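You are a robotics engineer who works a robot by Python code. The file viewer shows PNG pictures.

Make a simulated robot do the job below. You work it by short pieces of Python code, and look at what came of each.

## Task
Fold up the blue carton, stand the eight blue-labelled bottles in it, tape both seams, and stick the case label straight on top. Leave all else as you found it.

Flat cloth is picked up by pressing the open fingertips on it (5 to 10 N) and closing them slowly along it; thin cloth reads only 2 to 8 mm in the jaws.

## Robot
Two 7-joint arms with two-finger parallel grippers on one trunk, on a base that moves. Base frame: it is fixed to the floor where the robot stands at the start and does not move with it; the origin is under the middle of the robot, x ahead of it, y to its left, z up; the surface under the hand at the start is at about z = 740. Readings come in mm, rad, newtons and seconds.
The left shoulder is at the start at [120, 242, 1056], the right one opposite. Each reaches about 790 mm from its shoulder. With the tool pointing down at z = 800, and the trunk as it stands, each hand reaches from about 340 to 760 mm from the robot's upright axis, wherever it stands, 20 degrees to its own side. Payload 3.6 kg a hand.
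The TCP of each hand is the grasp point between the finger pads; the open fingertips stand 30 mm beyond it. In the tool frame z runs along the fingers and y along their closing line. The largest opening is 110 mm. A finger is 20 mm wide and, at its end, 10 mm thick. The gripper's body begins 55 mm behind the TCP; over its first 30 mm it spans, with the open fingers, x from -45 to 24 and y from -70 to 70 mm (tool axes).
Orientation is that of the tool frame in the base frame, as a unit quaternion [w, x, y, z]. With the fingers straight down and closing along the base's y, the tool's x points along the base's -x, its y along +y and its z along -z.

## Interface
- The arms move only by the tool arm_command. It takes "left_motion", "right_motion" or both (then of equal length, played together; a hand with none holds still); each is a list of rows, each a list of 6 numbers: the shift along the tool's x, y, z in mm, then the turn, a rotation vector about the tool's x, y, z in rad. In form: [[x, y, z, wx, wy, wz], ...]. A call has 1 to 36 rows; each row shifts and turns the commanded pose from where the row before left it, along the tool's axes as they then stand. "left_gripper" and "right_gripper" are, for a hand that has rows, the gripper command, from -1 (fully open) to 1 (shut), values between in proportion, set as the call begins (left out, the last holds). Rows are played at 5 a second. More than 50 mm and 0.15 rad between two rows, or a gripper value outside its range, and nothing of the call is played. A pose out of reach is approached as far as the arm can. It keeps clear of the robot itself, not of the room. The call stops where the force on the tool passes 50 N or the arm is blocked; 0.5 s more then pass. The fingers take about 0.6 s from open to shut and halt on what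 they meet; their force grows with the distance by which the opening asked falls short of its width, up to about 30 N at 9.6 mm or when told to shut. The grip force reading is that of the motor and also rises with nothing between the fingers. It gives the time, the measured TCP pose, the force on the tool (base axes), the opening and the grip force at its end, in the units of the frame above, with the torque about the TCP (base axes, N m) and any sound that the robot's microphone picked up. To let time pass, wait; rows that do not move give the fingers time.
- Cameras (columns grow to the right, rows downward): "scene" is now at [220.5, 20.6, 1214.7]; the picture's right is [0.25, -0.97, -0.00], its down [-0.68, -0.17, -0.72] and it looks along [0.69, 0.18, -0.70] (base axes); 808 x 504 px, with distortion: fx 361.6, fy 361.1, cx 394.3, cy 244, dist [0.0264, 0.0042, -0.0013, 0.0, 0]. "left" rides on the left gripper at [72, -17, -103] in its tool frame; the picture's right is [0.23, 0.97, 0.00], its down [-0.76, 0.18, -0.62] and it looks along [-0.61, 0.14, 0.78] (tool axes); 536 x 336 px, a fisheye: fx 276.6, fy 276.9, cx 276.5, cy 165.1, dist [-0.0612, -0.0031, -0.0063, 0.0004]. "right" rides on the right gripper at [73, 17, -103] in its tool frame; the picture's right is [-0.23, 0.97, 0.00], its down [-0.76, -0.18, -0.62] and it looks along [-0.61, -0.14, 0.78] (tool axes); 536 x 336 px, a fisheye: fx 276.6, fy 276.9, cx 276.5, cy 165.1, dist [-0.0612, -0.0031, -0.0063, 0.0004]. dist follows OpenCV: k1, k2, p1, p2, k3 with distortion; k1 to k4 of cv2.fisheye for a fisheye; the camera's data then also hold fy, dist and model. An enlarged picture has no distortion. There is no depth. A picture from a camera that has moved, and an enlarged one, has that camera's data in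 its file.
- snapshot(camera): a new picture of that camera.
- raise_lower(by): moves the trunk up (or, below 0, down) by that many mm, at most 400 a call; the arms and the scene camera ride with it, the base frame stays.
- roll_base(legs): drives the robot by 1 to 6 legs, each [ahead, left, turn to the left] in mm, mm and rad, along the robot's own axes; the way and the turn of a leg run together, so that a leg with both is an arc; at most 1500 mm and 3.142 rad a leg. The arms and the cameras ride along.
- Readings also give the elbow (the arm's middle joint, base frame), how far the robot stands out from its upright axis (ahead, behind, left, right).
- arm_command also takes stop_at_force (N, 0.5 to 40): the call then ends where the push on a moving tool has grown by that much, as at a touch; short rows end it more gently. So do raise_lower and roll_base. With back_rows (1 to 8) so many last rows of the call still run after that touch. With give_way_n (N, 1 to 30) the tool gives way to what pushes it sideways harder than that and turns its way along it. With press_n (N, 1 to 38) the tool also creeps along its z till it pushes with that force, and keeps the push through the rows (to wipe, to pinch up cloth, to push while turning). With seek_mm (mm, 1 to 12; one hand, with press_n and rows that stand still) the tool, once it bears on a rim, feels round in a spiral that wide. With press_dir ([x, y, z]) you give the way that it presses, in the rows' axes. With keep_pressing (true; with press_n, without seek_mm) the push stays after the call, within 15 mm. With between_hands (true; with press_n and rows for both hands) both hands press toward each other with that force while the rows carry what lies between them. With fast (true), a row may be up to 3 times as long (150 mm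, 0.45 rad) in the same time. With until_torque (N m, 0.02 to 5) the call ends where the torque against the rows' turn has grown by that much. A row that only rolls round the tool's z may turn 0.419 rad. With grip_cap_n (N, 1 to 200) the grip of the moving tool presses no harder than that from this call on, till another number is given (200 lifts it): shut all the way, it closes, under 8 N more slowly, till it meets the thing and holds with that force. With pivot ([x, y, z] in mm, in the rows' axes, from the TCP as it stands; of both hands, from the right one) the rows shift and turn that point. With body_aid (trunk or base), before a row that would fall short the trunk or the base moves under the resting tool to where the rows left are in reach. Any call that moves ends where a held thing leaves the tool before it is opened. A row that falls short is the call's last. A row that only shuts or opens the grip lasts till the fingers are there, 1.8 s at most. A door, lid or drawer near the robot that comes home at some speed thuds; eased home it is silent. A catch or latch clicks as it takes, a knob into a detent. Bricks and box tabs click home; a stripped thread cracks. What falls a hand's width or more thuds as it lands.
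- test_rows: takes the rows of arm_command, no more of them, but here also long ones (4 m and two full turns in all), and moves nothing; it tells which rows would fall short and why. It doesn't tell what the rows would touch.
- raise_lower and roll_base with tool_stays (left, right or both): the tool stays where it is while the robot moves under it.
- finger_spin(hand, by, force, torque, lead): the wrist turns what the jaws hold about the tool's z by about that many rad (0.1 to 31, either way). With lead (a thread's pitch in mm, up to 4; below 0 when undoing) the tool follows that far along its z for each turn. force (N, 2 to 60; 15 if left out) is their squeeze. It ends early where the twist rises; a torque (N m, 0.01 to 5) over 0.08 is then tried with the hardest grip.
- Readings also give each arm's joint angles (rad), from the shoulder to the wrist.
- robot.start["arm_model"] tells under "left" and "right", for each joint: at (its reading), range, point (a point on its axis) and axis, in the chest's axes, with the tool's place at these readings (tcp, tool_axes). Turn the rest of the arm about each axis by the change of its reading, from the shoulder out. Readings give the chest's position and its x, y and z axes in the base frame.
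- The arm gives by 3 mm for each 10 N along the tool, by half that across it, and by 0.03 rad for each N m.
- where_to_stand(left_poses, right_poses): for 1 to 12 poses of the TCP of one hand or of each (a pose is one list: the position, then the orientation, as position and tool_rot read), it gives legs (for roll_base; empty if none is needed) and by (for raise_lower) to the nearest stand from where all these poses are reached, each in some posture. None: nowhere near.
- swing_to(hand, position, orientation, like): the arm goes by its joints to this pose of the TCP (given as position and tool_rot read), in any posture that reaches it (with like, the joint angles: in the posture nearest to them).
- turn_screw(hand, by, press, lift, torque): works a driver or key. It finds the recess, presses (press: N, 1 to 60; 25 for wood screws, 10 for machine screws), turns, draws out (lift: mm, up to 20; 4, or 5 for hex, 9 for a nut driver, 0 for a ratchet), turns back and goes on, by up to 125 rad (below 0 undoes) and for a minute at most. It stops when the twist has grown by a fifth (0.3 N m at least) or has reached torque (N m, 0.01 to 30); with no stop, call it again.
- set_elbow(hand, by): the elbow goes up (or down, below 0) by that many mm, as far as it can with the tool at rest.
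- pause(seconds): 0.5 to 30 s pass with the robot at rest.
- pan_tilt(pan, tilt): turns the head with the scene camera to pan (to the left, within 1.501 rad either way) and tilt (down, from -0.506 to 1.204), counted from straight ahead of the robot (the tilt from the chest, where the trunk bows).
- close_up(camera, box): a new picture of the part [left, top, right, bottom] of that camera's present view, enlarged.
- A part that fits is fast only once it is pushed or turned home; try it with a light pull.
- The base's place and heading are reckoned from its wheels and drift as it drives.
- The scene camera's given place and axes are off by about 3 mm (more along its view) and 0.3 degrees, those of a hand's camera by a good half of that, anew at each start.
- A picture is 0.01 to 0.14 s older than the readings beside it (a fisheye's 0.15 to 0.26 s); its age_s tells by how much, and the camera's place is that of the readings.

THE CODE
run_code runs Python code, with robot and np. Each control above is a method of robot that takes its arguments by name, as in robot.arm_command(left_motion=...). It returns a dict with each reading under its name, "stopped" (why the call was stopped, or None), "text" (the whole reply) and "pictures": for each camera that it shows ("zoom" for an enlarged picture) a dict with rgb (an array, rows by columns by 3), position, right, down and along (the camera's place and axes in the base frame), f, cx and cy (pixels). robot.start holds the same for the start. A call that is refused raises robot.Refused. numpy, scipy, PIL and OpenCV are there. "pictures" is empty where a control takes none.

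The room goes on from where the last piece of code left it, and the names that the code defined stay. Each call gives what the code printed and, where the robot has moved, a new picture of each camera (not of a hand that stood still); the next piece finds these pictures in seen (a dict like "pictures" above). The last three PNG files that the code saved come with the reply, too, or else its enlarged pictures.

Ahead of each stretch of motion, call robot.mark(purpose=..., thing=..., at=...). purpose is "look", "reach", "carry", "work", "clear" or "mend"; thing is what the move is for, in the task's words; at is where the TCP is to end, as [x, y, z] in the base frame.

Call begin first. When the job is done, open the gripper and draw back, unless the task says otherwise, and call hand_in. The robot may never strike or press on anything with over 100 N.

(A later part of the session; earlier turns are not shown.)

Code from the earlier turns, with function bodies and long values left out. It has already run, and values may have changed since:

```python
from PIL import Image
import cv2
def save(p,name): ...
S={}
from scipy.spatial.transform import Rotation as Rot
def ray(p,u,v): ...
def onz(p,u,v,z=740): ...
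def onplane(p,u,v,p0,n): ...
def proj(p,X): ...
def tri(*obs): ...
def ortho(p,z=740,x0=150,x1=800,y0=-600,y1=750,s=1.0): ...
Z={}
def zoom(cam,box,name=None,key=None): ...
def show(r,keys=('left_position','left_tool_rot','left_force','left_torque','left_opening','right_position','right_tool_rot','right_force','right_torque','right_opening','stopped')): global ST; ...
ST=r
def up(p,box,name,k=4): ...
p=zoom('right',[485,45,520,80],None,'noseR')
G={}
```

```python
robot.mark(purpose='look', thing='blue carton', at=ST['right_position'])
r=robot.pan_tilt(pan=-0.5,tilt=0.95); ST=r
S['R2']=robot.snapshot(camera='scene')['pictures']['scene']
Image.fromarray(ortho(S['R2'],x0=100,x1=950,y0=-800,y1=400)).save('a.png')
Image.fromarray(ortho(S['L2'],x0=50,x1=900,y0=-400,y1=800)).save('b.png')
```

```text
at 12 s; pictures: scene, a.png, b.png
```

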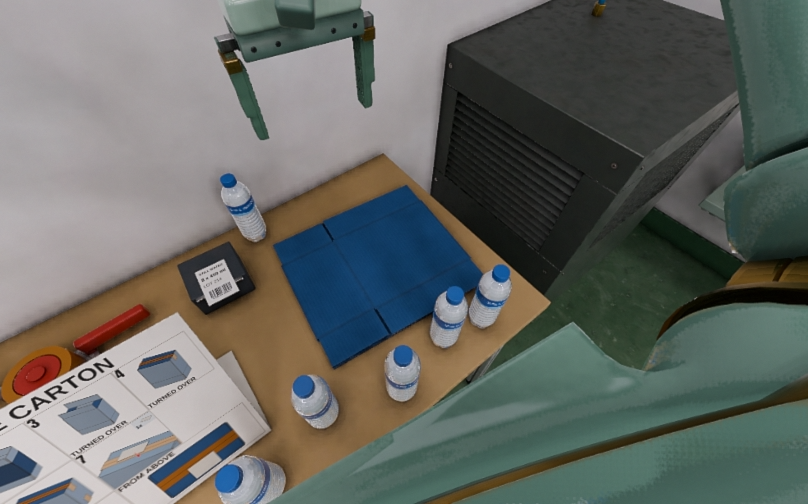

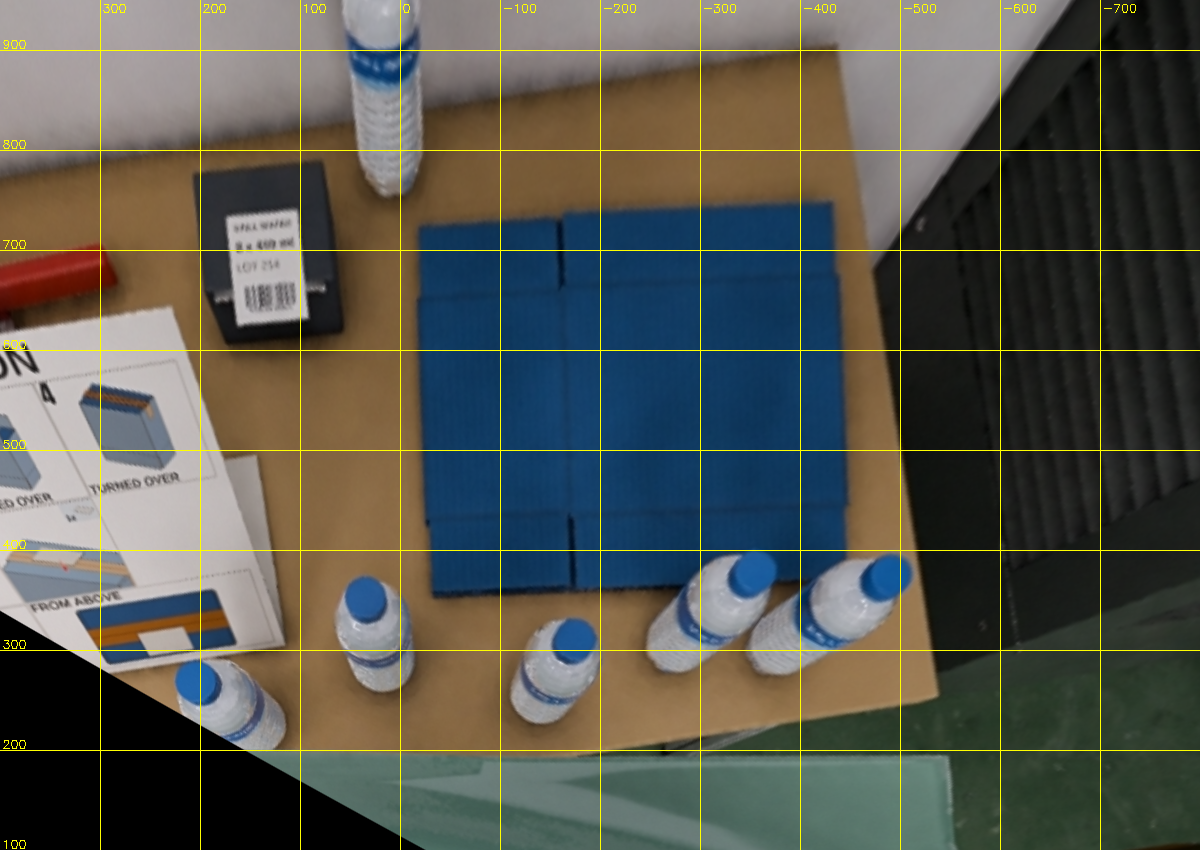

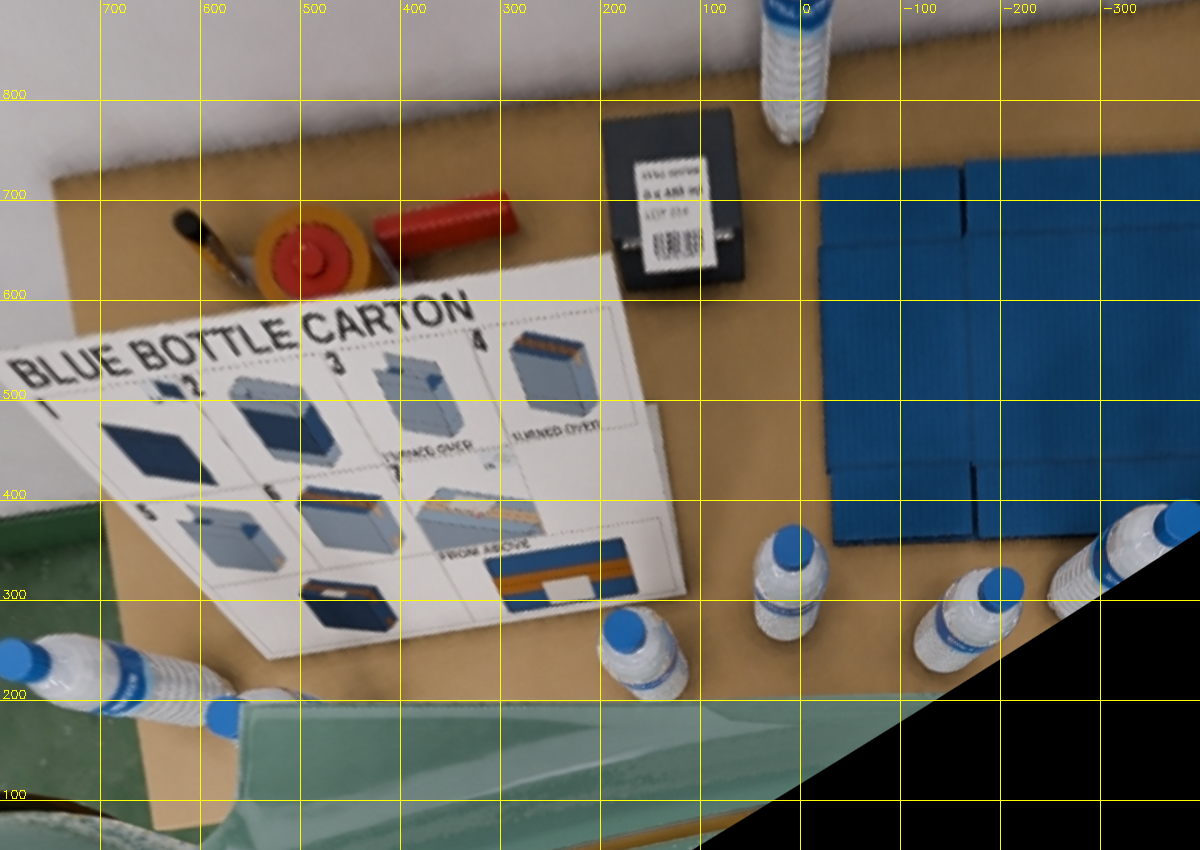

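```python
print('unit near top',tri((S['R2'],643,157),(S['R'],701,87)))
print('unit screw near',tri((S['R2'],614,166),(S['R'],689,46)))
print('unit grille near top',tri((S['R2'],584,175),(S['R'],636,75)))
print('unit grille far bot',tri((S['R2'],445,174),(S['R'],425,137)))
print('unit far screw low',tri((S['R2'],436,180),(S['R'],416,137)))
zoom('scene',[300,290,420,375],'a.png','c3')
zoom('scene',[400,170,500,300],'b.png','c4')
zoom('scene',[260,205,350,275],'c.png','c5')
```

```text
unit near top (array([  427.8, -1008.4,   812.8]), [27.6, 27.6])
unit screw near (array([ 397.2, -754.6,  949.8]), [0.5, 0.5])
unit grille near top (array([ 440.8, -741.9,  893.4]), [1.1, 1.1])
unit grille far bot (array([ 900.1, -695. ,  537.2]), [0.8, 0.8])
unit far screw low (array([ 817.4, -589.1,  627.6]), [3.3, 3.3])
at 12 s; pictures: a.png, b.png, c.png
```

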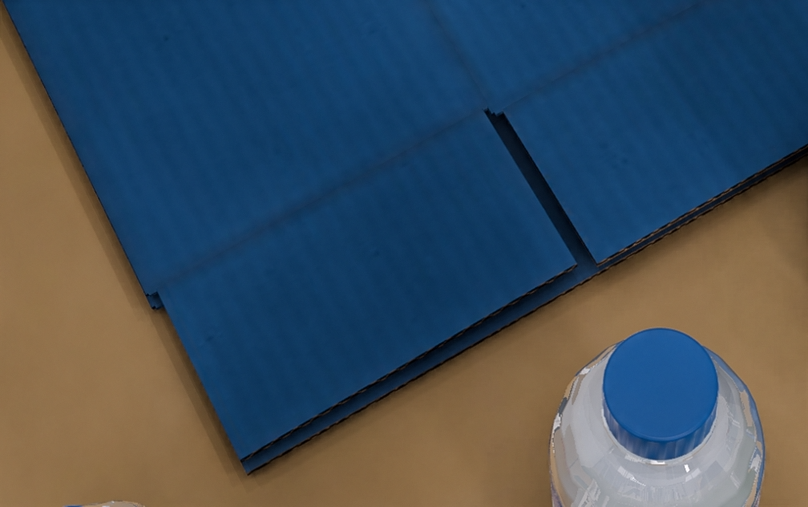

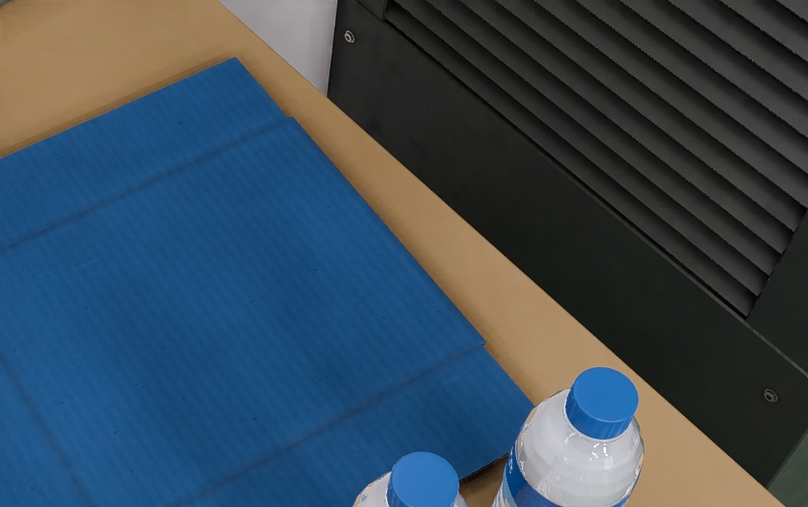

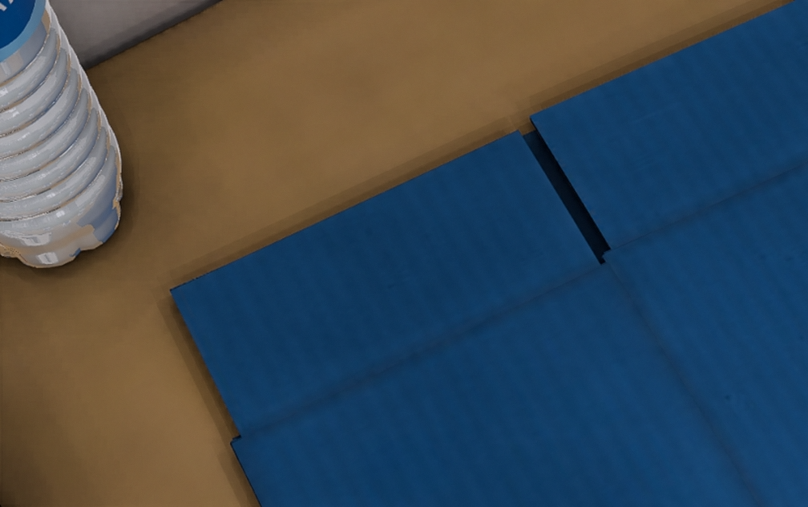

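```python
P={}
P['nl_bot']=tri((Z['c1'],291,483),(Z['c3'],248,475))
P['nl_top']=tri((Z['c1'],280,469),(Z['c3'],241,460))
P['slot_short']=tri((Z['c1'],601,212),(Z['c3'],576,263))
P['slot_long']=tri((Z['c1'],622,208),(Z['c3'],596,261))
P['slot_root']=tri((Z['c1'],492,77),(Z['c3'],488,108))
P['l_notch_top']=tri((Z['c1'],167,308),(Z['c3'],146,294))
P['l_notch_bot']=tri((Z['c1'],175,323),(Z['c3'],152,310))
P['fl']=tri((Z['c2'],141,276),(Z['c5'],171,290))
P['f_notch']=tri((Z['c2'],209,406),(Z['c5'],231,443))
P['fslot_short']=tri((Z['c2'],480,101),(Z['c5'],517,131))
P['fslot_long']=tri((Z['c2'],490,88),(Z['c5'],531,115))
P['fslot_root']=tri((Z['c2'],571,204),(Z['c5'],602,264))
for k in P: print(k,P[k])
for k,uv in dict(fr=(236,58),fr_notch=(292,117),nr_notch=(485,343)).items(): print(k,onz(Z['c4'],*uv,748))
Image.fromarray(ortho(Z['c3'],z=748,x0=330,x1=470,y0=-260,y1=0,s=4)).save('a.png')
up(Z['c3'],(120,270,200,330),'b.png',8)
up(Z['c3'],(540,200,700,300),'c.png',6)
```

```text
nl_bot (array([341. , -32.5, 770.7]), [0.2, 0.2])
nl_top (array([338.9, -32.5, 793.4]), [0.3, 0.3])
slot_short (array([ 364.3, -169.8,  740.7]), [0.0, 0.0])
slot_long (array([ 359.6, -175.8,  745.1]), [0.3, 0.3])
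slot_root (array([ 434.8, -168.8,  743.6]), [0.0, 0.0])
l_notch_top (array([428.4, -25. , 742.4]), [0.4, 0.4])
l_notch_bot (array([421.8, -24.8, 742.2]), [0.3, 0.3])
fl (array([717.4, -18. , 745.9]), [0.8, 0.8])
f_notch (array([646.1, -16.7, 744.5]), [0.3, 0.3])
fslot_short (array([ 723.9, -153.9,  749.4]), [0.2, 0.2])
fslot_long (array([ 730. , -161.1,  747.8]), [0.7, 0.7])
fslot_root (array([ 653.5, -157.8,  747.8]), [0.5, 0.5])
fr [ 739.  -428.7  748. ]
fr_notch [ 667.7 -434.8  748. ]
nr_notch [ 439.6 -442.8  748. ]
at 12 s; pictures: a.png, b.png, c.png
```

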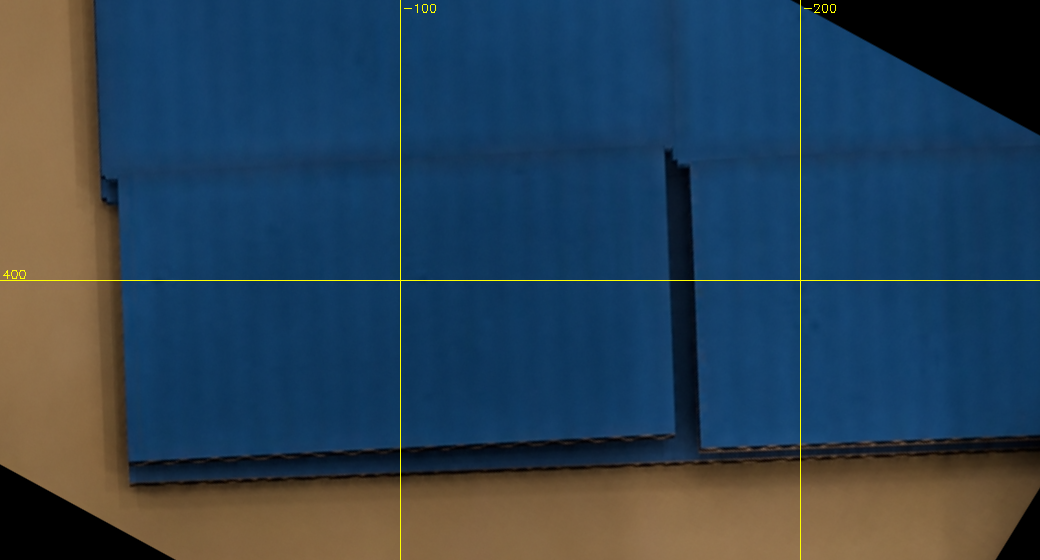

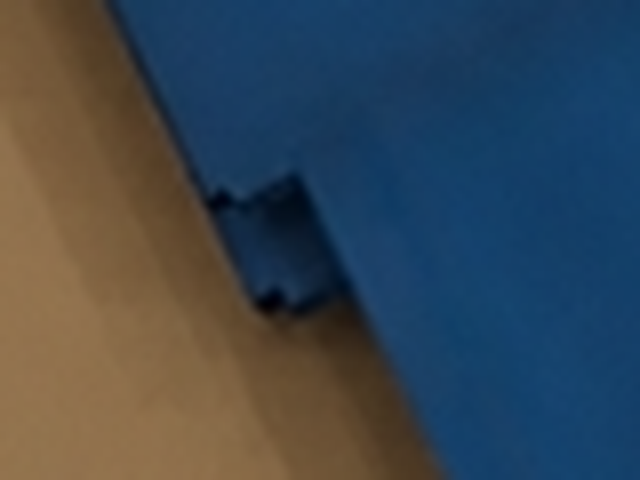

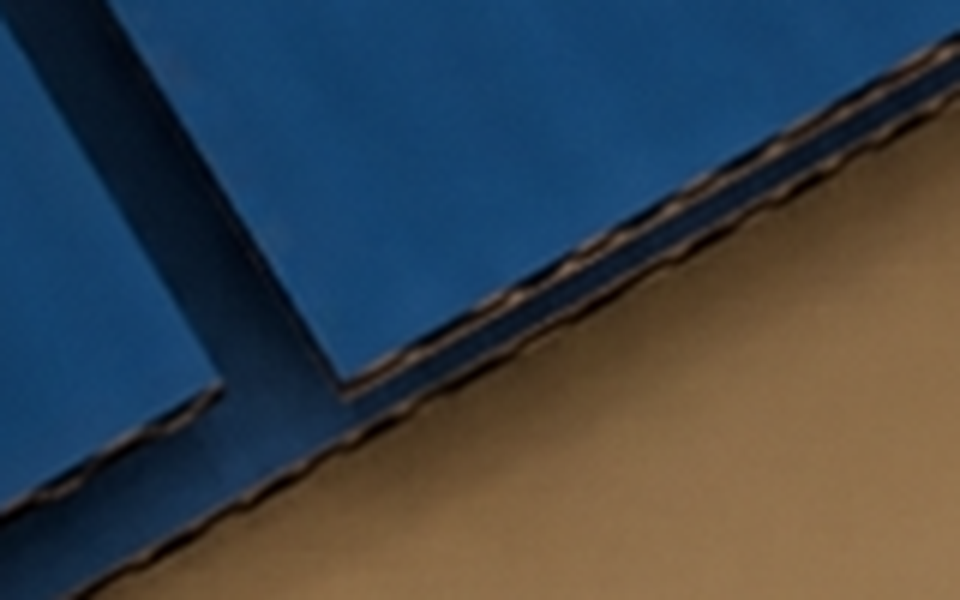

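```python
zoom('scene',[200,0,400,150],'a.png','hand')
zoom('scene',[205,165,285,250],'b.png','botfar')
zoom('scene',[420,255,530,355],'c.png','botr')
```

```text
at 12 s; pictures: a.png, b.png, c.png
```

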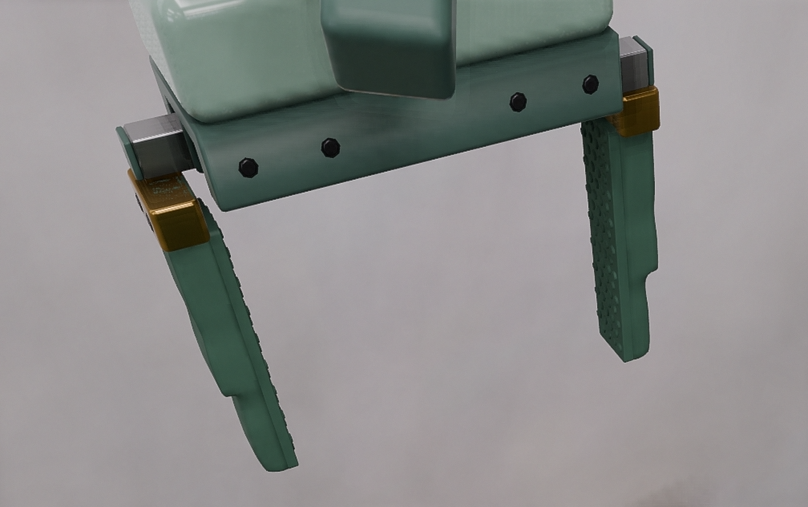

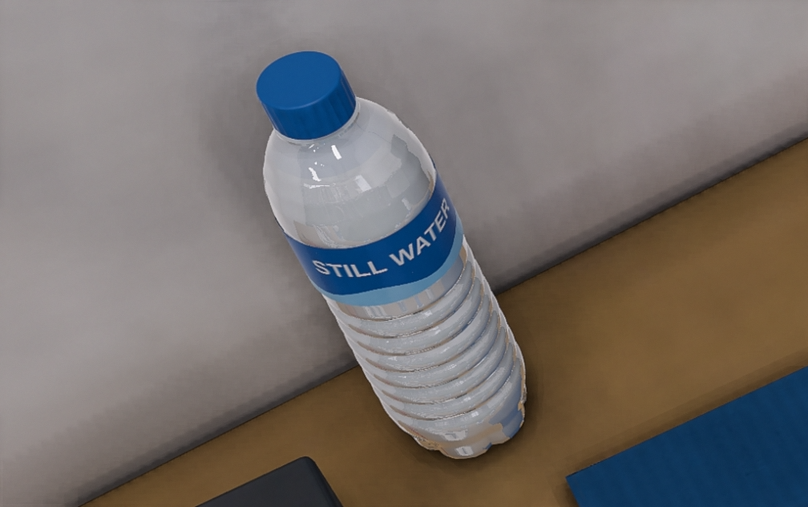

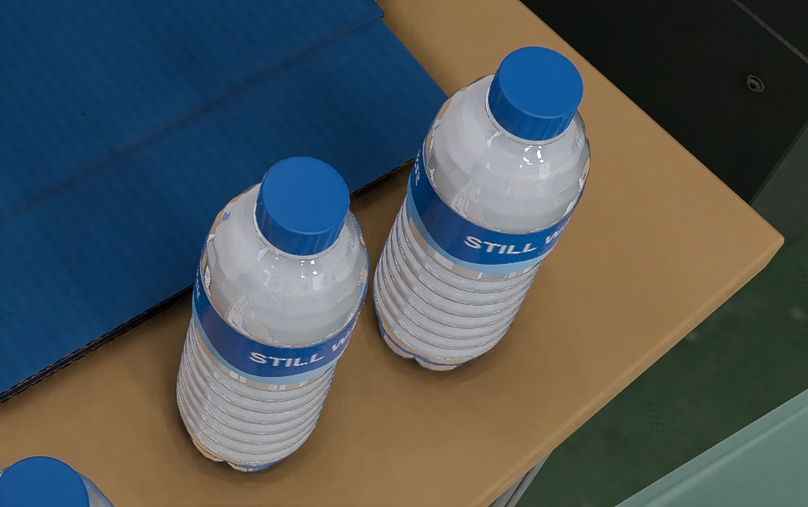

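```python
from scipy.spatial.transform import Slerp
def q2R(q): return Rot.from_quat([q[1],q[2],q[3],q[0]]).as_matrix()
def R2q(R):
    x,y,z,w=Rot.from_matrix(R).as_quat(); return [float(w),float(x),float(y),float(z)]
def RV(ax,deg): 
    ax=np.array(ax,float); return Rot.from_rotvec(ax/np.linalg.norm(ax)*np.radians(deg)).as_matrix()
X_,Y_,Z_=np.eye(3)
RD=np.diag([-1.,1,-1])
def cur(h,r=None):
    r=r or ST
    return np.array(r[h+'_position'],float), q2R(r[h+'_tool_rot'])
def frame(z,x):
    z=np.array(z,float); z/=np.linalg.norm(z); x=np.array(x,float); x=x-z*(x@z); x/=np.linalg.norm(x)
    return np.stack([x,np.cross(z,x),z],1)
def rows_from(start,poses):
    p,R=start; out=[]
    for p2,R2 in poses:
        out.append([float(v) for v in np.r_[R.T@(np.array(p2)-p),Rot.from_matrix(R.T@R2).as_rotvec()]]); p,R=np.array(p2,float),R2
    return out
def lerp(a,b,t):
    rv=Rot.from_matrix(a[1].T@b[1]).as_rotvec()
    return (np.array(a[0])*(1-t)+np.array(b[0])*t, a[1]@Rot.from_rotvec(rv*t).as_matrix())
def dense(way,blend=40,n=40):
    # polyline of poses with rounded corners
    way=[(np.array(p,float),R) for p,R in way]
    out=[way[0]]; prev=way[0]
    for i in range(1,len(way)):
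        if i<len(way)-1 and blend>0:
            la=max(np.linalg.norm(way[i][0]-way[i-1][0]),1e-6); lb=max(np.linalg.norm(way[i+1][0]-way[i][0]),1e-6)
            A=lerp(way[i],way[i-1],min(blend/la,0.45)); B=lerp(way[i],way[i+1],min(blend/lb,0.45))
            out+=[lerp(prev,A,t) for t in np.linspace(0,1,n)[1:]]
            out+=[lerp(lerp(A,way[i],t),lerp(way[i],B,t),t) for t in np.linspace(0,1,n//2)[1:]]
            prev=B
        else:
            out+=[lerp(prev,way[i],t) for t in np.linspace(0,1,n)[1:]]; prev=way[i]
    return out
def cost(d,v,w):
    c=[0]
    for a,b in zip(d[:-1],d[1:]):
        c.append(c[-1]+max(np.linalg.norm(b[0]-a[0])/v,Rot.from_matrix(a[1].T@b[1]).magnitude()/w,1e-9))
    return np.array(c)
def prof(n,ease=True):
    w=np.ones(n)
    if ease and n>=4: w[0]=w[-1]=0.45; 
    if ease and n>=7: w[1]=w[-2]=0.8
    return np.cumsum(w)/w.sum()
def at_s(d,c,s):
    i=min(max(np.searchsorted(c,s),1),len(c)-1); return lerp(d[i-1],d[i],(s-c[i-1])/(c[i]-c[i-1]))
def nrows(C):
    n=max(int(np.ceil(C-1e-6)),1)
    while np.diff(np.r_[0,prof(n)]).max()*C>1.0001: n+=1
    return n
def plan(ways,v=40,w=0.13,blend=40,n=None,starts=None):
    # ways: dict hand -> list of poses (after the present one); returns dict hand -> sampled poses
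    D={h:dense([(starts or {}).get(h) or cur(h)]+list(wp),blend) for h,wp in ways.items()}
    C={h:cost(D[h],v,w) for h in D}
    N=n or nrows(max(c[-1] for c in C.values()))
    return {h:[at_s(D[h],C[h],s*C[h][-1]) for s in prof(N)] for h in D}
def brief(r):
    for h in ('left','right'):
        R=q2R(r[h+'_tool_rot'])
        print(h,r[h+'_position'],'z',np.round(R[:,2],3).tolist(),'x',np.round(R[:,0],2).tolist(),'F',r[h+'_force'],'T',r[h+'_torque'],'op',r[h+'_opening'],'gf',r[h+'_finger_force'],'elb',r[h+'_elbow'])
    extra=[l for l in r['text'].split('\n') if not l.startswith(('left_','right_','clock','trunk travel','robot x','stands out','chest','head pan'))]
    print('stopped:',r['stopped'],extra)
CMD={}
def play(P,grip={},starts=None,hold=0,quiet=False,**kw):
    global ST
    rows={h:rows_from((starts or {}).get(h) or cur(h),P[h])+[[0.]*6]*hold for h in P}
    N=len(next(iter(rows.values())))
    for i in range(0,N,36):
        a={h+'_motion':rows[h][i:i+36] for h in rows}
        for h,g in grip.items(): a[h+'_gripper']=float(g)
        ST=robot.arm_command(**a,**kw)
        if ST['stopped']: break
    for h in P: CMD[h]=P[h][-1]
    if not quiet: brief(ST)
    return ST
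def test(P,starts=None):
    rows={h+'_motion':rows_from(cur(h),P[h]) for h in P}
    N=len(next(iter(rows.values())))
    if N>36:
        idx=np.unique(np.round(np.linspace(0,N-1,36)).astype(int))
        rows={h+'_motion':rows_from(cur(h),[P[h][i] for i in idx]) for h in P}
    r=robot.test_rows(**rows); print(r['text']); return r
def gval(op): return float(np.clip(1-2*op/110,-1,1))
def snap(cam,key=None):
    p=robot.snapshot(camera=cam)['pictures'][cam]
    if key: S[key]=p
    return p
# arm model
AM=robot.start['arm_model']
def chest(r=None):
    r=r or ST; return np.array(r['chest position'],float), np.array(r['chest axes'],float).T
def fk(h,q,ch=None):
    m=AM[h]; R=np.eye(3); t=np.zeros(3); pts=[]; axs=[]
    for i in range(7):
        p=np.array(m['point'][i]); a=np.array(m['axis'][i]); a=a/np.linalg.norm(a)
        pts.append(R@p+t); axs.append(R@a)
        Ri=Rot.from_rotvec(a*(q[i]-m['at'][i])).as_matrix()
        t=R@(p-Ri@p)+t; R=R@Ri
    c,C=ch or chest()
    return c+C@(R@np.array(m['tcp'])+t), C@R@np.array(m['tool_axes']).T, np.array([c+C@p for p in pts]), np.array([C@a for a in axs])
for h in ('left','right'):
    p,R,pts,_=fk(h,ST[h+'_joint angles']); print(h,p,ST[h+'_position'],pts[3],ST[h+'_elbow'],pts[5],pts[1])
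B={}
B['far']=tri((S['0'],490,130),(Z['botfar'],298,80),(S['L2'],571,181),(S['rw1'],369,169))
B['r3']=tri((S['R'],588,194),(Z['botr'],540,82),(S['rw1'],124,4))
B['r2']=tri((S['R'],521,238),(Z['botr'],305,194),(S['L2'],690,490),(S['D'],779,255))
B['r1']=tri((S['D'],602,324),(S['R'],453,364),(S['R2'],403,355),(S['L2'],572,463))
B['c']=tri((S['D'],372,279),(S['R'],231,479),(S['0'],428,481),(S['R2'],303,386),(S['L2'],475,379))
B['l1']=tri((S['D'],170,374),(S['L'],336,443),(S['R2'],229,477),(S['L2'],383,369))
for k in B: print(k,B[k])
print(onz(S['L2'],174,254,952),onz(S['L2'],217,311,952))
```

```text
left [ 469.6  253.6 1265.1] [470.1, 254.2, 1263.7] [ 256.4  449.  1432.8] [252.4, 445.4, 1430.4] [ 469.   253.9 1455. ] [  32.6  241.7 1361.3]
right [ 439.9 -129.4 1289.7] [440.7, -130.0, 1288.4] [ 286.4 -375.5 1487.3] [290.7, -376.9, 1485.0] [ 440.2 -130.3 1479.8] [  32.6 -241.7 1361.3]
far (array([779.5,   7.8, 940.9]), [1.4, 1.3, 1.8, 4.4])
r3 (array([ 301.4, -374.1,  938.3]), [1.3, 0.5, 0.9])
r2 (array([ 301. , -269.1,  945.2]), [1.2, 1.1, 0.9, 0.9])
r1 (array([ 251. , -136.8,  946.6]), [0.1, 0.3, 0.5, 0.4])
c (array([281.8,  15.3, 948.2]), [0.2, 1.4, 2.1, 1.1, 1.0])
l1 (array([220.9, 138. , 948.8]), [0.9, 0.7, 1.1, 2.0])
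[198.7 578.7 952. ] [158.9 425.1 952. ]
at 12 s; pictures: none, as the robot has not moved
```

```python
def pose7(P): return [float(v) for v in P[0]]+R2q(P[1])
yaw=2.1
RE=RV(Z_,yaw-90)@RD   # closing line along x, camera on +y side
EL=np.array([536.5,-21,770.]); ER=np.array([553.6,-438.8,770.])
RU=RV(Y_,-90)@RV(Z_,-90)@RD
print(RE,RU)
L=[(EL+[0,20,0],RE),(np.array([620,-40,925.]),RU),(np.array([620,-130,925.]),RV(Z_,-30)@RU)]
R_=[(ER+[0,-20,0],RE),(np.array([620,-470,925.]),RU),(np.array([620,-380,925.]),RU)]
r=robot.where_to_stand(left_poses=[pose7(p) for p in L],right_poses=[pose7(p) for p in R_]); print(r)
r=robot.test_rows(left_motion=rows_from(cur('left'),[(np.array([500,0,1100.]),RE),(np.array([500,0,900.]),RE)])); print(r)
```

```text
[[-0.  1.  0.]
 [ 1.  0.  0.]
 [ 0.  0. -1.]] [[-0.  0.  1.]
 [ 1.  0.  0.]
 [-0.  1. -0.]]
{'stopped': None, 'text': 'legs: [[-75.0, -75.0, 0.0]]\nby: -400.0', 'legs': [[-75.0, -75.0, 0.0]], 'by': -400.0, 'pictures': {}}
{'stopped': None, 'text': 'every row is in reach', 'every row is in reach': '', 'pictures': {}}
at 12 s; pictures: scene
```

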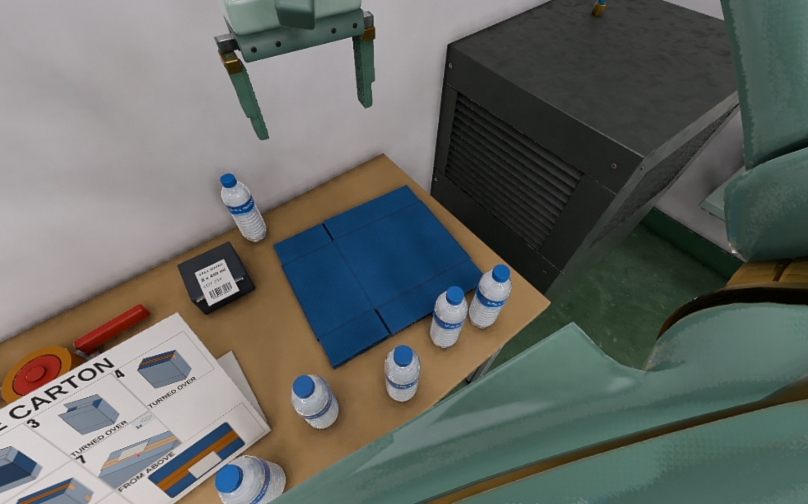

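```python
def chest_at(z,base=(0,0,0)):
    t=(z-1061.6)/300.2; x=103+(13.5-103)*t; pit=0.2858+(0.037-0.2858)*t
    if t>1: x=13.5; pit=0.037
    Rb=RV(Z_,np.degrees(base[2])) if base[2] else np.eye(3)
    return np.array([base[0],base[1],0])+Rb@np.array([x,0,z]), Rb@Rot.from_rotvec([0,pit,0]).as_matrix()
def ik(h,pose,q0,ch,it=40,null=0.0):
    q=np.array(q0,float); rg=np.array(AM[h]['range'])
    for _ in range(it):
        p,R,pts,ax=fk(h,q,ch)
        e=np.r_[(pose[0]-p)/300,Rot.from_matrix(pose[1]@R.T).as_rotvec()]
        if np.linalg.norm(e)<5e-4: break
        J=np.vstack([np.cross(ax,p-pts).T/300,ax.T])
        m=np.minimum(q-rg[:,0],rg[:,1]-q); Wt=np.clip(m/0.35,0.03,1)
        Jw=J*Wt; dq=Wt*(Jw.T@np.linalg.solve(Jw@Jw.T+1e-4*np.eye(6),e))
        q=np.clip(q+dq*min(1,0.3/np.abs(dq).max()),rg[:,0],rg[:,1])
    return q,np.linalg.norm(e[:3])*300,np.linalg.norm(e[3:]),pts
def sim(h,way,q0,ch,start,pr=True,steps=8):
    q=q0; prev=start
    for P_ in way:
        worst=0
        for t in np.linspace(0,1,steps+1)[1:]:
            q,ep,er,pts=ik(h,lerp(prev,P_,t),q,ch); worst=max(worst,ep+300*er)
        prev=P_
        if pr: print(h,P_[0],'q',np.round(q,2).tolist(),'elb',pts[3],'wr',pts[5],'err %.1f'%worst)
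    return q
for z,base in ((1160,(0,-200,0)),(1100,(0,-200,0))):
    ch=chest_at(z,base); print('chest',z,base)
    for h,W_ in (('left',L),('right',R_)):
        q0=ST[h+'_joint angles']; st=fk(h,q0,ch)[:2]
        sim(h,[(W_[0][0]+[0,0,150],RE),W_[0],(W_[0][0]+[30,-20,150],RV(Y_,-40)@RE)]+W_[1:],q0,ch,st)
```

```text
chest 1160 (0, -200, 0)
left [536.5  -1.  920. ] q [1.54, 0.69, -1.39, 1.66, 2.05, -1.98, 0.07] elb [ 346.3  217.  1101. ] wr [ 536.5   -1.  1109.9] err 0.0
left [536.5  -1.  770. ] q [1.23, 0.6, -1.38, 1.45, 1.65, -1.68, -0.17] elb [ 330.5  193.3 1020.1] wr [536.5  -1.  959.9] err 0.0
left [566.5 -21.  920. ] q [1.32, 0.77, -1.32, 2.02, 1.09, -1.67, 0.21] elb [ 315.   237.7 1055. ] wr [ 444.4  -21.  1065.5] err 0.0
left [620. -40. 925.] q [1.09, 0.66, -1.46, 1.81, -0.28, -1.4, 0.59] elb [299.7 209.6 991.7] wr [430.1 -40.  925. ] err 0.0
left [ 620. -130.  925.] q [1.27, 0.64, -1.65, 1.71, -0.64, -0.82, 0.7] elb [ 325.8  203.9 1024.2] wr [455.5 -35.  925. ] err 0.0
right [ 553.6 -458.8  920. ] q [1.87, 0.77, -1.86, 1.58, -1.98, 1.61, -1.29] elb [ 335.6 -639.  1172. ] wr [ 553.6 -458.9 1110.1] err 0.0
right [ 553.6 -458.8  770. ] q [1.55, 0.67, -1.87, 1.37, -2.03, 1.31, -1.22] elb [ 346.5 -613.3 1090.6] wr [ 553.6 -458.9  960.1] err 0.0
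right [ 583.6 -478.8  920. ] q [1.74, 1.01, -1.83, 1.97, -2.7, 1.16, -0.66] elb [ 281.2 -691.7 1143. ] wr [ 461.5 -478.8 1065.6] err 0.0
right [ 620. -470.  925.] q [2.4, -0.4, -2.57, 2.25, -2.86, 1.62, 1.4] elb [ 334.5 -305.3 1301.1] wr [ 293.9 -245.4 1020.8] err 457.3
right [ 620. -380.  925.] q [2.31, -0.4, -2.57, 2.05, -2.86, 1.64, 1.19] elb [ 346.8 -305.3 1278.3] wr [ 328.1 -211.8 1004.9] err 445.1
chest 1100 (0, -200, 0)
left [536.5  -1.  920. ] q [1.7, 0.72, -1.36, 1.76, 2.23, -2.13, 0.22] elb [ 362.   226.5 1070.1] wr [ 536.5   -1.  1109.9] err 0.0
left [536.5  -1.  770. ] q [1.34, 0.68, -1.32, 1.66, 1.79, -1.86, -0.0] elb [344.7 214.8 980.4] wr [536.5  -1.  959.9] err 0.0
left [566.5 -21.  920. ] q [1.45, 0.79, -1.24, 2.13, 1.31, -1.86, 0.29] elb [ 336.9  243.4 1017.5] wr [ 444.4  -21.  1065.5] err 0.0
left [620. -40. 925.] q [1.22, 0.72, -1.43, 2.01, -0.1, -1.51, 0.5] elb [320.9 226.4 955. ] wr [430.1 -40.  925. ] err 0.0
left [ 620. -130.  925.] q [1.4, 0.71, -1.61, 1.92, -0.39, -0.87, 0.5] elb [342.  223.5 988.6] wr [455.5 -35.  925. ] err 0.0
right [ 553.6 -458.8  920. ] q [2.05, 0.82, -1.85, 1.68, -1.96, 1.74, -1.31] elb [ 339.2 -650.9 1140.8] wr [ 553.6 -458.9 1110.1] err 0.0
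right [ 553.6 -458.8  770. ] q [1.73, 0.77, -1.87, 1.58, -2.05, 1.43, -1.18] elb [ 352.2 -638.5 1064.7] wr [ 553.6 -458.8  960.1] err 0.0
right [ 583.6 -478.8  920. ] q [1.93, 1.08, -1.8, 2.08, -2.61, 1.3, -0.76] elb [ 283.1 -702.9 1107.5] wr [ 461.5 -478.8 1065.6] err 0.0
right [ 620. -470.  925.] q [2.62, -0.4, -2.57, 2.37, -2.86, 1.6, 1.42] elb [ 323.4 -305.3 1279.9] wr [ 303.8 -267.4  993.6] err 403.8
right [ 620. -380.  925.] q [2.54, -0.4, -2.57, 2.19, -2.86, 1.62, 1.22] elb [ 337.6 -305.3 1262.2] wr [ 337.5 -234.8  981.4] err 392.0
at 12 s; pictures: none, as the robot has not moved
```

```python
def sols(h,pose,ch,n=40,seed=0,qref=None):
    rng=np.random.default_rng(seed); rg=np.array(AM[h]['range']); out=[]
    for i in range(n):
        q0=rng.uniform(rg[:,0],rg[:,1]); q0[:4]=(np.array(qref[:4]) if qref is not None else np.array([1.6,0.75,-1.6,1.7]))
        q,ep,er,pts=ik(h,pose,q0,ch,it=80)
        if ep<1 and er<0.01 and not any(np.abs(q[4:]-o[0][4:]).max()<0.6 for o in out): out.append((q,pts))
    return out
ch=chest_at(1160,(0,-200,0))
REo=RV(Z_,yaw+90)@RD; RUo=RV(Y_,-90)@RV(Z_,90)@RD
for name,pose in dict(down_in=(ER,RE),down_out=(ER,REo),fw_in=(np.array([650,-470,925.]),RU),fw_out=(np.array([650,-470,925.]),RUo),down0=(np.array([480,-300,1100.]),RD),fw0=(np.array([550,-300,1150.]),RV(Y_,-45)@RD),inw=(np.array([480,-380,930.]),frame(Y_,Z_))).items():
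    for q,pts in sols('right',pose,ch,25): print(name,np.round(q,2).tolist(),pts[3])
for name,pose in dict(down_out=(EL,RE),fw_out=(np.array([650,-40,925.]),RU),down0=(np.array([480,-100,1100.]),RD),inw=(np.array([480,-100,930.]),frame(-Y_,Z_))).items():
    for q,pts in sols('left',pose,ch,25): print('L',name,np.round(q,2).tolist(),pts[3])
```

```text
down_in [1.91, 0.39, -2.57, 1.37, 2.23, -0.82, 2.45] [ 387.6 -546.  1171.7]
down_in [1.0, 0.55, -0.94, 1.37, -2.85, 1.93, -1.62] [ 304.1 -584.9  974.6]
down_in [1.58, 0.62, -1.92, 1.37, -2.0, 1.28, -1.16] [ 355.6 -600.9 1095.4]
down_in [0.73, 0.12, -0.17, 1.37, 1.1, -2.39, 2.58] [ 272.3 -474.9  901.6]
down_in [1.3, 0.65, -1.45, 1.38, 1.7, -1.59, 2.75] [ 330.7 -607.  1037.1]
down_in [0.8, 0.33, -0.47, 1.37, 2.86, 2.24, -2.04] [ 281.3 -529.6  922. ]
down_in [1.9, 0.4, -2.54, 1.37, -1.37, 0.83, -1.11] [ 386.8 -548.8 1169.5]
down_out [0.72, -0.07, 0.08, 1.37, 2.12, 2.41, 0.55] [ 271.  -423.   899.3]
down_out [1.0, 0.55, -0.93, 1.37, -2.86, 1.94, 1.51] [ 303.4 -583.7  972.9]
down_out [1.89, 0.42, -2.52, 1.37, 2.19, -0.85, -0.66] [ 385.5 -552.4 1166.7]
down_out [0.83, -0.4, 0.56, 1.37, 0.14, -2.18, -1.27] [ 284.5 -335.8  932.3]
down_out [1.9, 0.41, -2.54, 1.37, -1.38, 0.84, 2.03] [ 386.3 -550.  1168.5]
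down_out [1.52, 0.64, -1.82, 1.37, -2.08, 1.35, 1.95] [ 350.3 -604.2 1082.9]
down_out [0.75, 0.21, -0.3, 1.37, 1.21, -2.34, -0.49] [ 275.3 -499.5  908.3]
down_out [1.19, 0.63, -1.27, 1.37, 1.65, -1.71, -0.38] [ 321.6 -602.9 1015.5]
fw_in [1.59, 0.82, -2.1, 1.72, 2.15, 1.35, 0.32] [ 318.  -652.  1099.7]
fw_in [0.41, -0.08, 0.17, 1.72, -2.85, 0.45, -2.17] [ 182.9 -420.7  856.9]
fw_in [0.88, 0.83, -1.11, 1.72, -0.5, -0.94, -2.68] [ 245.9 -655.3  985.5]
fw_in [1.86, 0.62, -2.55, 1.72, -0.01, -1.54, -1.71] [ 356.5 -610.7 1155.9]
fw_in [0.39, 0.18, -0.08, 1.72, -0.03, -0.4, 1.98] [ 179.  -494.6  859.6]
fw_in [0.51, 0.55, -0.48, 1.72, -0.51, -0.6, 2.97] [ 198.5 -592.4  902.6]
fw_out [0.74, 0.77, -0.9, 1.73, 2.17, 0.84, 3.0] [ 230.2 -642.7  959. ]
fw_out [0.41, -0.09, 0.17, 1.73, -2.84, 0.45, 0.95] [ 183.2 -419.1  857.1]
fw_out [0.4, 0.25, -0.15, 1.72, -0.17, -0.42, -0.93] [ 180.5 -515.1  864.5]
fw_out [1.59, 0.82, -2.1, 1.72, 2.15, 1.34, -2.82] [ 317.7 -652.2 1099.3]
fw_out [1.23, 0.89, -1.6, 1.73, -0.38, -1.15, 0.77] [ 280.8 -664.9 1042.3]
fw_out [1.84, 0.65, -2.5, 1.72, -0.04, -1.52, 1.39] [ 352.5 -616.7 1150.3]
fw_out [0.57, 0.63, -0.61, 1.73, -0.54, -0.68, 0.01] [ 208.2 -613.   920.5]
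down0 [1.75, 0.41, -1.1, 1.73, -2.7, 2.74, -3.0] [ 389.  -543.1 1161.8]
down0 [2.82, 0.1, -2.57, 1.73, -0.76, 1.22, -2.78] [ 271.2 -458.4 1413.1]
down0 [2.27, 0.47, -1.78, 1.73, -1.72, 1.85, -2.53] [ 350.8 -559.1 1289.3]
down0 [2.7, 0.25, -2.38, 1.73, 2.86, -1.34, 1.26] [ 293.8 -498.1 1389.7]
down0 [1.8, 0.43, -1.17, 1.73, 2.72, -2.59, 2.38] [ 386.4 -548.8 1175.2]
fw0 [1.91, 0.53, -1.29, 1.99, -2.85, 2.13, -2.53] [ 372.9 -574.2 1201.8]
fw0 [2.97, 0.12, -2.55, 1.99, -1.64, 0.68, -1.71] [ 230.2 -461.7 1437. ]
fw0 [2.53, 0.48, -2.0, 1.99, -2.19, 1.39, -1.98] [ 311.6 -563.5 1344.3]
fw0 [2.97, 0.11, -2.56, 1.99, 1.85, -0.67, 1.78] [ 230.2 -461.5 1437. ]
fw0 [2.01, 0.55, -1.41, 1.99, 1.75, -2.0, 2.06] [ 364.9 -579.4 1227.5]
fw0 [1.6, 0.39, -0.93, 1.99, 1.86, -2.61, 2.21] [ 388.7 -538.4 1122.3]
inw [0.57, -0.05, 0.47, 1.57, -2.86, 2.8, -2.47] [ 227.5 -440.2  873.4]
inw [1.14, 1.02, -1.42, 1.57, -0.42, 1.21, -2.37] [ 246.3 -692.9 1048.9]
inw [0.51, 0.64, -0.31, 1.57, -1.37, 1.58, -1.93] [ 195.3 -622.1  921.4]
inw [0.61, 0.8, -0.57, 1.57, 2.86, -1.41, 1.94] [ 204.6 -655.6  956.3]
inw [1.86, 0.83, -2.52, 1.57, -2.11, -1.39, 0.96] [ 317.1 -660.3 1151.7]
inw [1.88, 0.81, -2.56, 1.57, 0.27, 1.4, -2.99] [ 320.6 -656.7 1155.6]
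L down_out [0.66, -0.17, 0.0, 1.44, 2.04, 2.45, 0.69] [255.  -10.2 893.3]
L down_out [1.03, 0.48, -1.04, 1.44, -2.86, 1.95, 1.75] [313.8 163.6 970.8]
L down_out [1.89, 0.32, -2.48, 1.44, 2.11, -0.85, -0.38] [ 395.1  122.4 1167.8]
L down_out [1.92, 0.28, -2.54, 1.44, -1.4, 0.8, 2.31] [ 397.   112.9 1175.4]
L down_out [1.52, 0.54, -1.82, 1.44, -2.15, 1.38, 2.18] [ 362.9  178.8 1077.2]
L down_out [0.72, 0.13, -0.37, 1.44, 1.21, -2.4, -0.26] [268.9  71.  898.8]
L down_out [1.23, 0.55, -1.36, 1.44, 1.64, -1.71, -0.13] [ 335.5  180.  1014.8]
L fw_out [0.97, 0.59, -1.24, 1.69, 2.1, 1.2, 2.9] [290.8 191.4 965.3]
L fw_out [0.43, 0.02, -0.28, 1.69, -0.54, -0.51, -0.74] [190.   40.2 858.4]
L fw_out [1.73, 0.44, -2.31, 1.69, 2.3, 1.67, -2.89] [ 382.2  156.4 1122.9]
L fw_out [1.26, 0.62, -1.64, 1.69, -0.2, -1.39, 0.72] [ 327.9  198.7 1021.7]
L fw_out [1.77, 0.4, -2.38, 1.69, 0.22, -1.7, 1.33] [ 387.2  145.9 1134.5]
L down0 [1.75, 0.41, -1.1, 1.73, -2.7, 2.74, -3.0] [ 389.   143.  1161.7]
L down0 [2.82, 0.1, -2.57, 1.73, -0.76, 1.22, -2.78] [ 271.3   58.2 1413.1]
L down0 [2.27, 0.48, -1.78, 1.73, -1.72, 1.85, -2.53] [ 350.8  159.  1289.3]
L down0 [2.7, 0.25, -2.38, 1.73, 2.86, -1.34, 1.26] [ 293.8   97.9 1389.7]
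L down0 [1.8, 0.43, -1.17, 1.73, 2.72, -2.59, 2.38] [ 386.4  148.6 1175.2]
L inw [0.53, -0.23, 0.4, 1.65, -2.86, 2.61, -2.33] [217.3 -18.5 875.1]
L inw [1.29, 0.89, -1.64, 1.65, -0.2, 0.95, -2.39] [ 285.7  265.7 1052.9]
L inw [0.79, 0.78, -0.9, 1.65, -0.88, 1.08, -1.95] [238.5 245.  967.7]
L inw [0.69, 0.71, -0.73, 1.65, 2.72, -1.15, 1.9] [228.1 231.4 946.9]
L inw [1.87, 0.65, -2.53, 1.65, -1.95, -1.23, 0.77] [ 351.8  217.6 1155.9]
L inw [1.81, 0.7, -2.43, 1.65, 0.44, 1.17, -2.97] [ 343.2  229.2 1143.7]
at 12 s; pictures: none, as the robot has not moved
```

```python
robot.mark(purpose='reach', thing='blue carton', at=[480,-440,1150])
r=robot.roll_base(legs=[[0,-220,0]]); ST=r; print(r['text'])
r=robot.raise_lower(by=-140); ST=r; print(r['text'])
r=robot.pan_tilt(pan=0.0,tilt=0.85); ST=r
snap('scene','M1');
Image.fromarray(ortho(S['M1'],z=746,x0=150,x1=950,y0=-700,y1=300)).save('a.png')
```

```text
clock: 14.0
left_position: [470.7, 37.7, 1264.2]
left_tool_rot: [0.001, 0.0, 1.0, -0.001]
left_force: [0.7, -0.3, -0.4]
left_torque: [-0.04, -0.03, 0.01]
left_opening: 110.1
left_finger_force: 0.1
left_joint angles: [1.937, 0.815, -1.738, 1.669, 2.454, -1.984, 1.494]
left_elbow: [257.6, 230.6, 1432.5]
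right_position: [442.6, -346.3, 1289.6]
right_tool_rot: [-0.001, 0.0, 1.0, 0.0]
right_force: [-0.4, 0.1, 0.4]
right_torque: [-0.02, -0.01, -0.02]
right_opening: 110.0
right_finger_force: 0.1
right_joint angles: [2.096, 0.529, -1.847, 1.707, -1.724, 1.815, -2.606]
right_elbow: [287.4, -593.2, 1486.6]
trunk travel left (down, up): [-475.0, 288.0]
robot x, y, heading: [1.0, -218.8, 0.002]
stands out: [523.0, 270.0, 522.0, 443.0]
chest position: [15.0, -216.3, 1361.2]
chest axes: [[0.9993, -0.0001, -0.0369], [0.0, 1.0, -0.0016], [0.0369, 0.0016, 0.9993]]
head pan, tilt: [-0.499, 0.949]
clock: 16.3
left_position: [471.2, 35.2, 1124.6]
left_tool_rot: [0.002, 0.0, 1.0, -0.001]
left_force: [-0.3, 0.8, 0.2]
left_torque: [0.0, -0.01, 0.01]
left_opening: 110.1
left_finger_force: 0.1
left_joint angles: [2.091, 0.874, -1.798, 1.801, 2.468, -1.944, 1.534]
left_elbow: [266.9, 245.5, 1298.3]
right_position: [439.3, -347.8, 1150.3]
right_tool_rot: [0.0, 0.001, 1.0, 0.001]
right_force: [0.0, 0.2, -0.3]
right_torque: [-0.01, -0.01, 0.03]
right_opening: 110.0
right_finger_force: 0.0
right_joint angles: [2.176, 0.578, -1.794, 1.831, -1.747, 1.838, -2.524]
right_elbow: [309.4, -608.0, 1342.1]
trunk travel left (down, up): [-335.0, 428.0]
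robot x, y, heading: [1.0, -218.6, 0.002]
stands out: [523.0, 270.0, 534.0, 454.0]
chest position: [41.6, -218.0, 1222.0]
chest axes: [[0.993, -0.0002, -0.1178], [0.0002, 1.0, 0.0], [0.1178, 0.0, 0.993]]
head pan, tilt: [-0.499, 0.949]
at 18 s; pictures: scene, right, left, a.png
```

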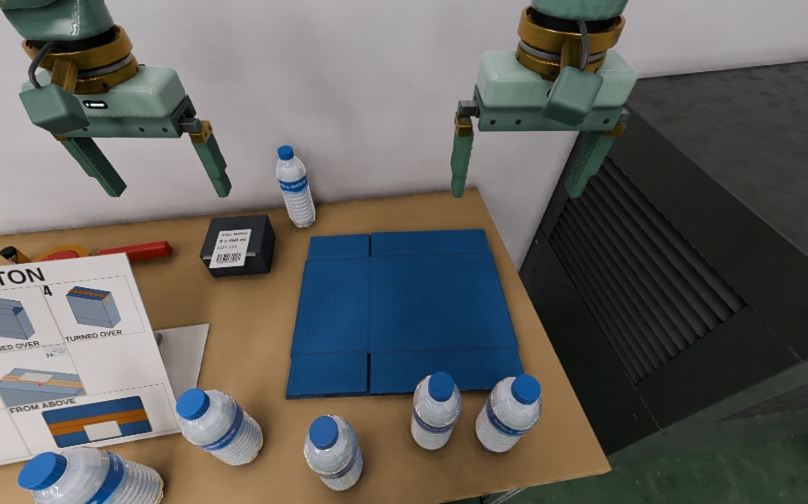

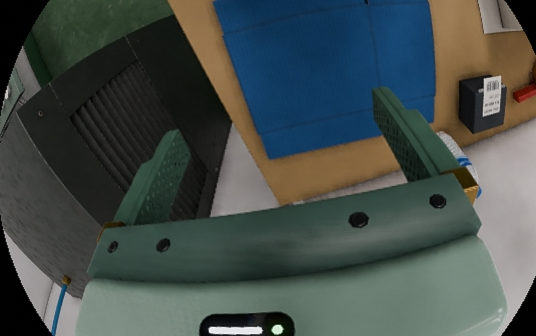

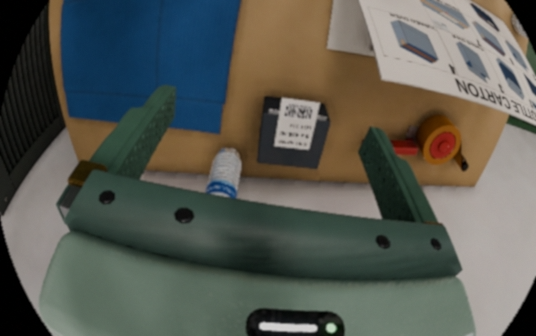

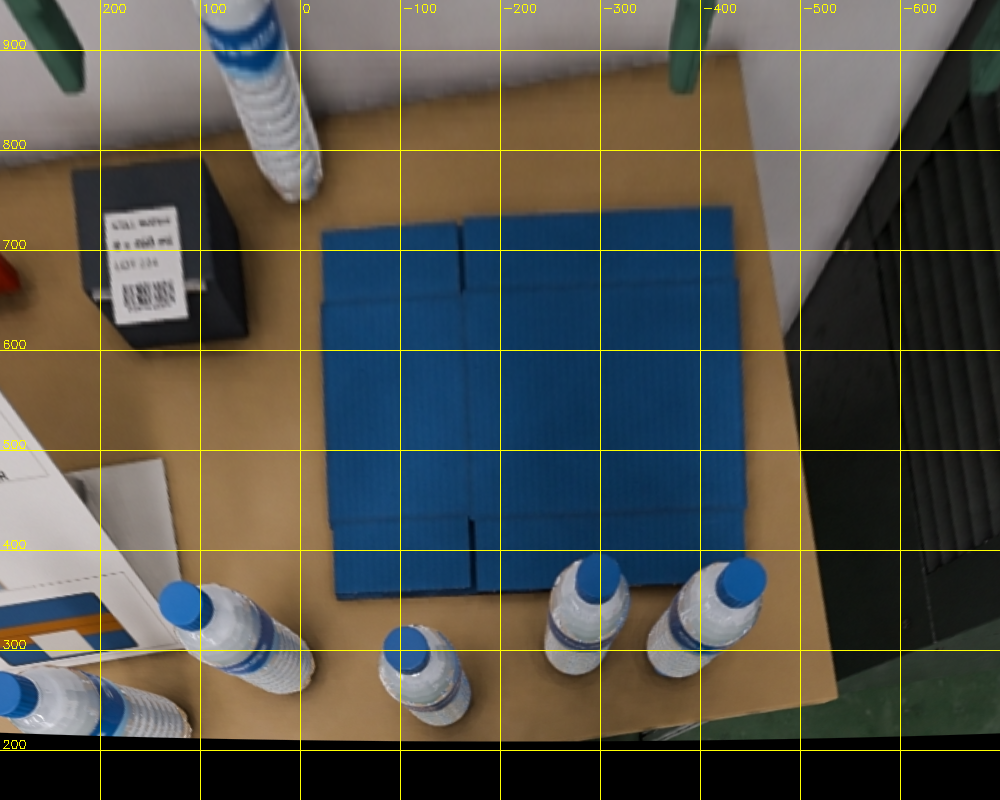

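```python
p=zoom('scene',[270,220,540,405],None,'c6')
Image.fromarray(ortho(p,z=746,x0=400,x1=700,y0=-80,y1=20,s=3)).save('a.png')
Image.fromarray(ortho(p,z=746,x0=400,x1=700,y0=-490,y1=-390,s=3)).save('b.png')
def edge_y(p,x,ya,yb,z):
    ys=np.linspace(ya,yb,200); uv=proj(p,np.c_[np.full(200,x),ys,np.full(200,z)]).astype(np.float32)
    c=cv2.remap(p['rgb'],uv[None,:,0],uv[None,:,1],cv2.INTER_LINEAR)[0].astype(float)
    s=c[:,2]-c[:,0]; i=np.argmax(s>0); return ys[i]
for x in (450,540,630): print(x,edge_y(p,x,10,-60,746),edge_y(p,x,-470,-400,746))
ch=chest()
for h,W_,q0 in (('left',[(EL+[0,20,150],RE),(EL+[0,10,0],RE),(EL+[30,-20,150],RV(Y_,-40)@RE),(np.array([650,-70,930.]),RU),(np.array([650,-150,925.]),RV(Z_,-30)@RU)],ST['left_joint angles']),
                ('right',[(ER+[0,-20,150],REo),(ER+[0,-10,0],REo),(ER+[30,-30,150],RV(Y_,-40)@REo),(np.array([650,-480,930.]),RUo),(np.array([650,-400,925.]),RUo)],ST['left_joint angles'])):
    sim(h,W_,q0,ch,fk(h,q0,ch)[:2])
```

```text
450 -27.98994974874372 -447.1356783919598
540 -24.472361809045232 -443.6180904522613
630 -20.954773869346734 -440.45226130653265
left [536.5  -1.  920. ] q [1.43, 0.64, -1.51, 1.46, 1.91, -1.74, -0.18] elb [ 321.3  188.2 1150.8] wr [ 536.5   -1.  1109.9] err 0.0
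left [536.5 -11.  770. ] q [1.16, 0.47, -1.52, 1.11, 1.63, -1.42, -0.43] elb [ 316.1  138.4 1073.5] wr [536.5 -11.  959.9] err 0.0
left [566.5 -41.  920. ] q [1.26, 0.7, -1.52, 1.81, 0.93, -1.4, 0.17] elb [ 297.8  203.7 1114.4] wr [ 444.4  -41.  1065.5] err 0.0
left [650. -70. 930.] q [1.05, 0.47, -1.55, 1.38, -0.41, -1.23, 0.76] elb [ 296.7  139.6 1044.7] wr [460.1 -70.  929.9] err 0.0
left [ 650. -150.  925.] q [1.19, 0.43, -1.77, 1.25, -0.96, -0.76, 1.13] elb [ 319.7  130.  1073.4] wr [485.5 -55.  924.9] err 0.0
right [ 553.6 -458.8  920. ] q [1.41, 0.65, -1.48, 1.36, 1.91, -1.75, -0.35] elb [ 319.5 -624.6 1149.2] wr [ 553.6 -458.8 1110. ] err 0.0
right [ 553.6 -448.8  770. ] q [1.16, 0.46, -1.48, 1.0, 1.65, -1.42, -0.62] elb [ 317.1 -570.9 1074. ] wr [ 553.6 -448.8  960. ] err 0.0
right [ 583.6 -468.8  920. ] q [1.23, 0.86, -1.44, 1.76, 0.93, -1.22, -0.13] elb [ 266.9 -675.8 1121.4] wr [ 461.4 -468.8 1065.6] err 0.0
right [ 650. -480.  930.] q [0.84, 0.7, -1.22, 1.43, -0.7, -0.89, 0.69] elb [ 240.2 -638.1 1032.7] wr [ 459.9 -480.1  930. ] err 0.0
right [ 650. -400.  925.] q [0.84, 0.52, -1.23, 1.4, -0.64, -1.0, 0.59] elb [ 258.4 -589.1 1011.4] wr [ 459.9 -400.1  925.1] err 0.1
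at 18 s; pictures: a.png, b.png
```

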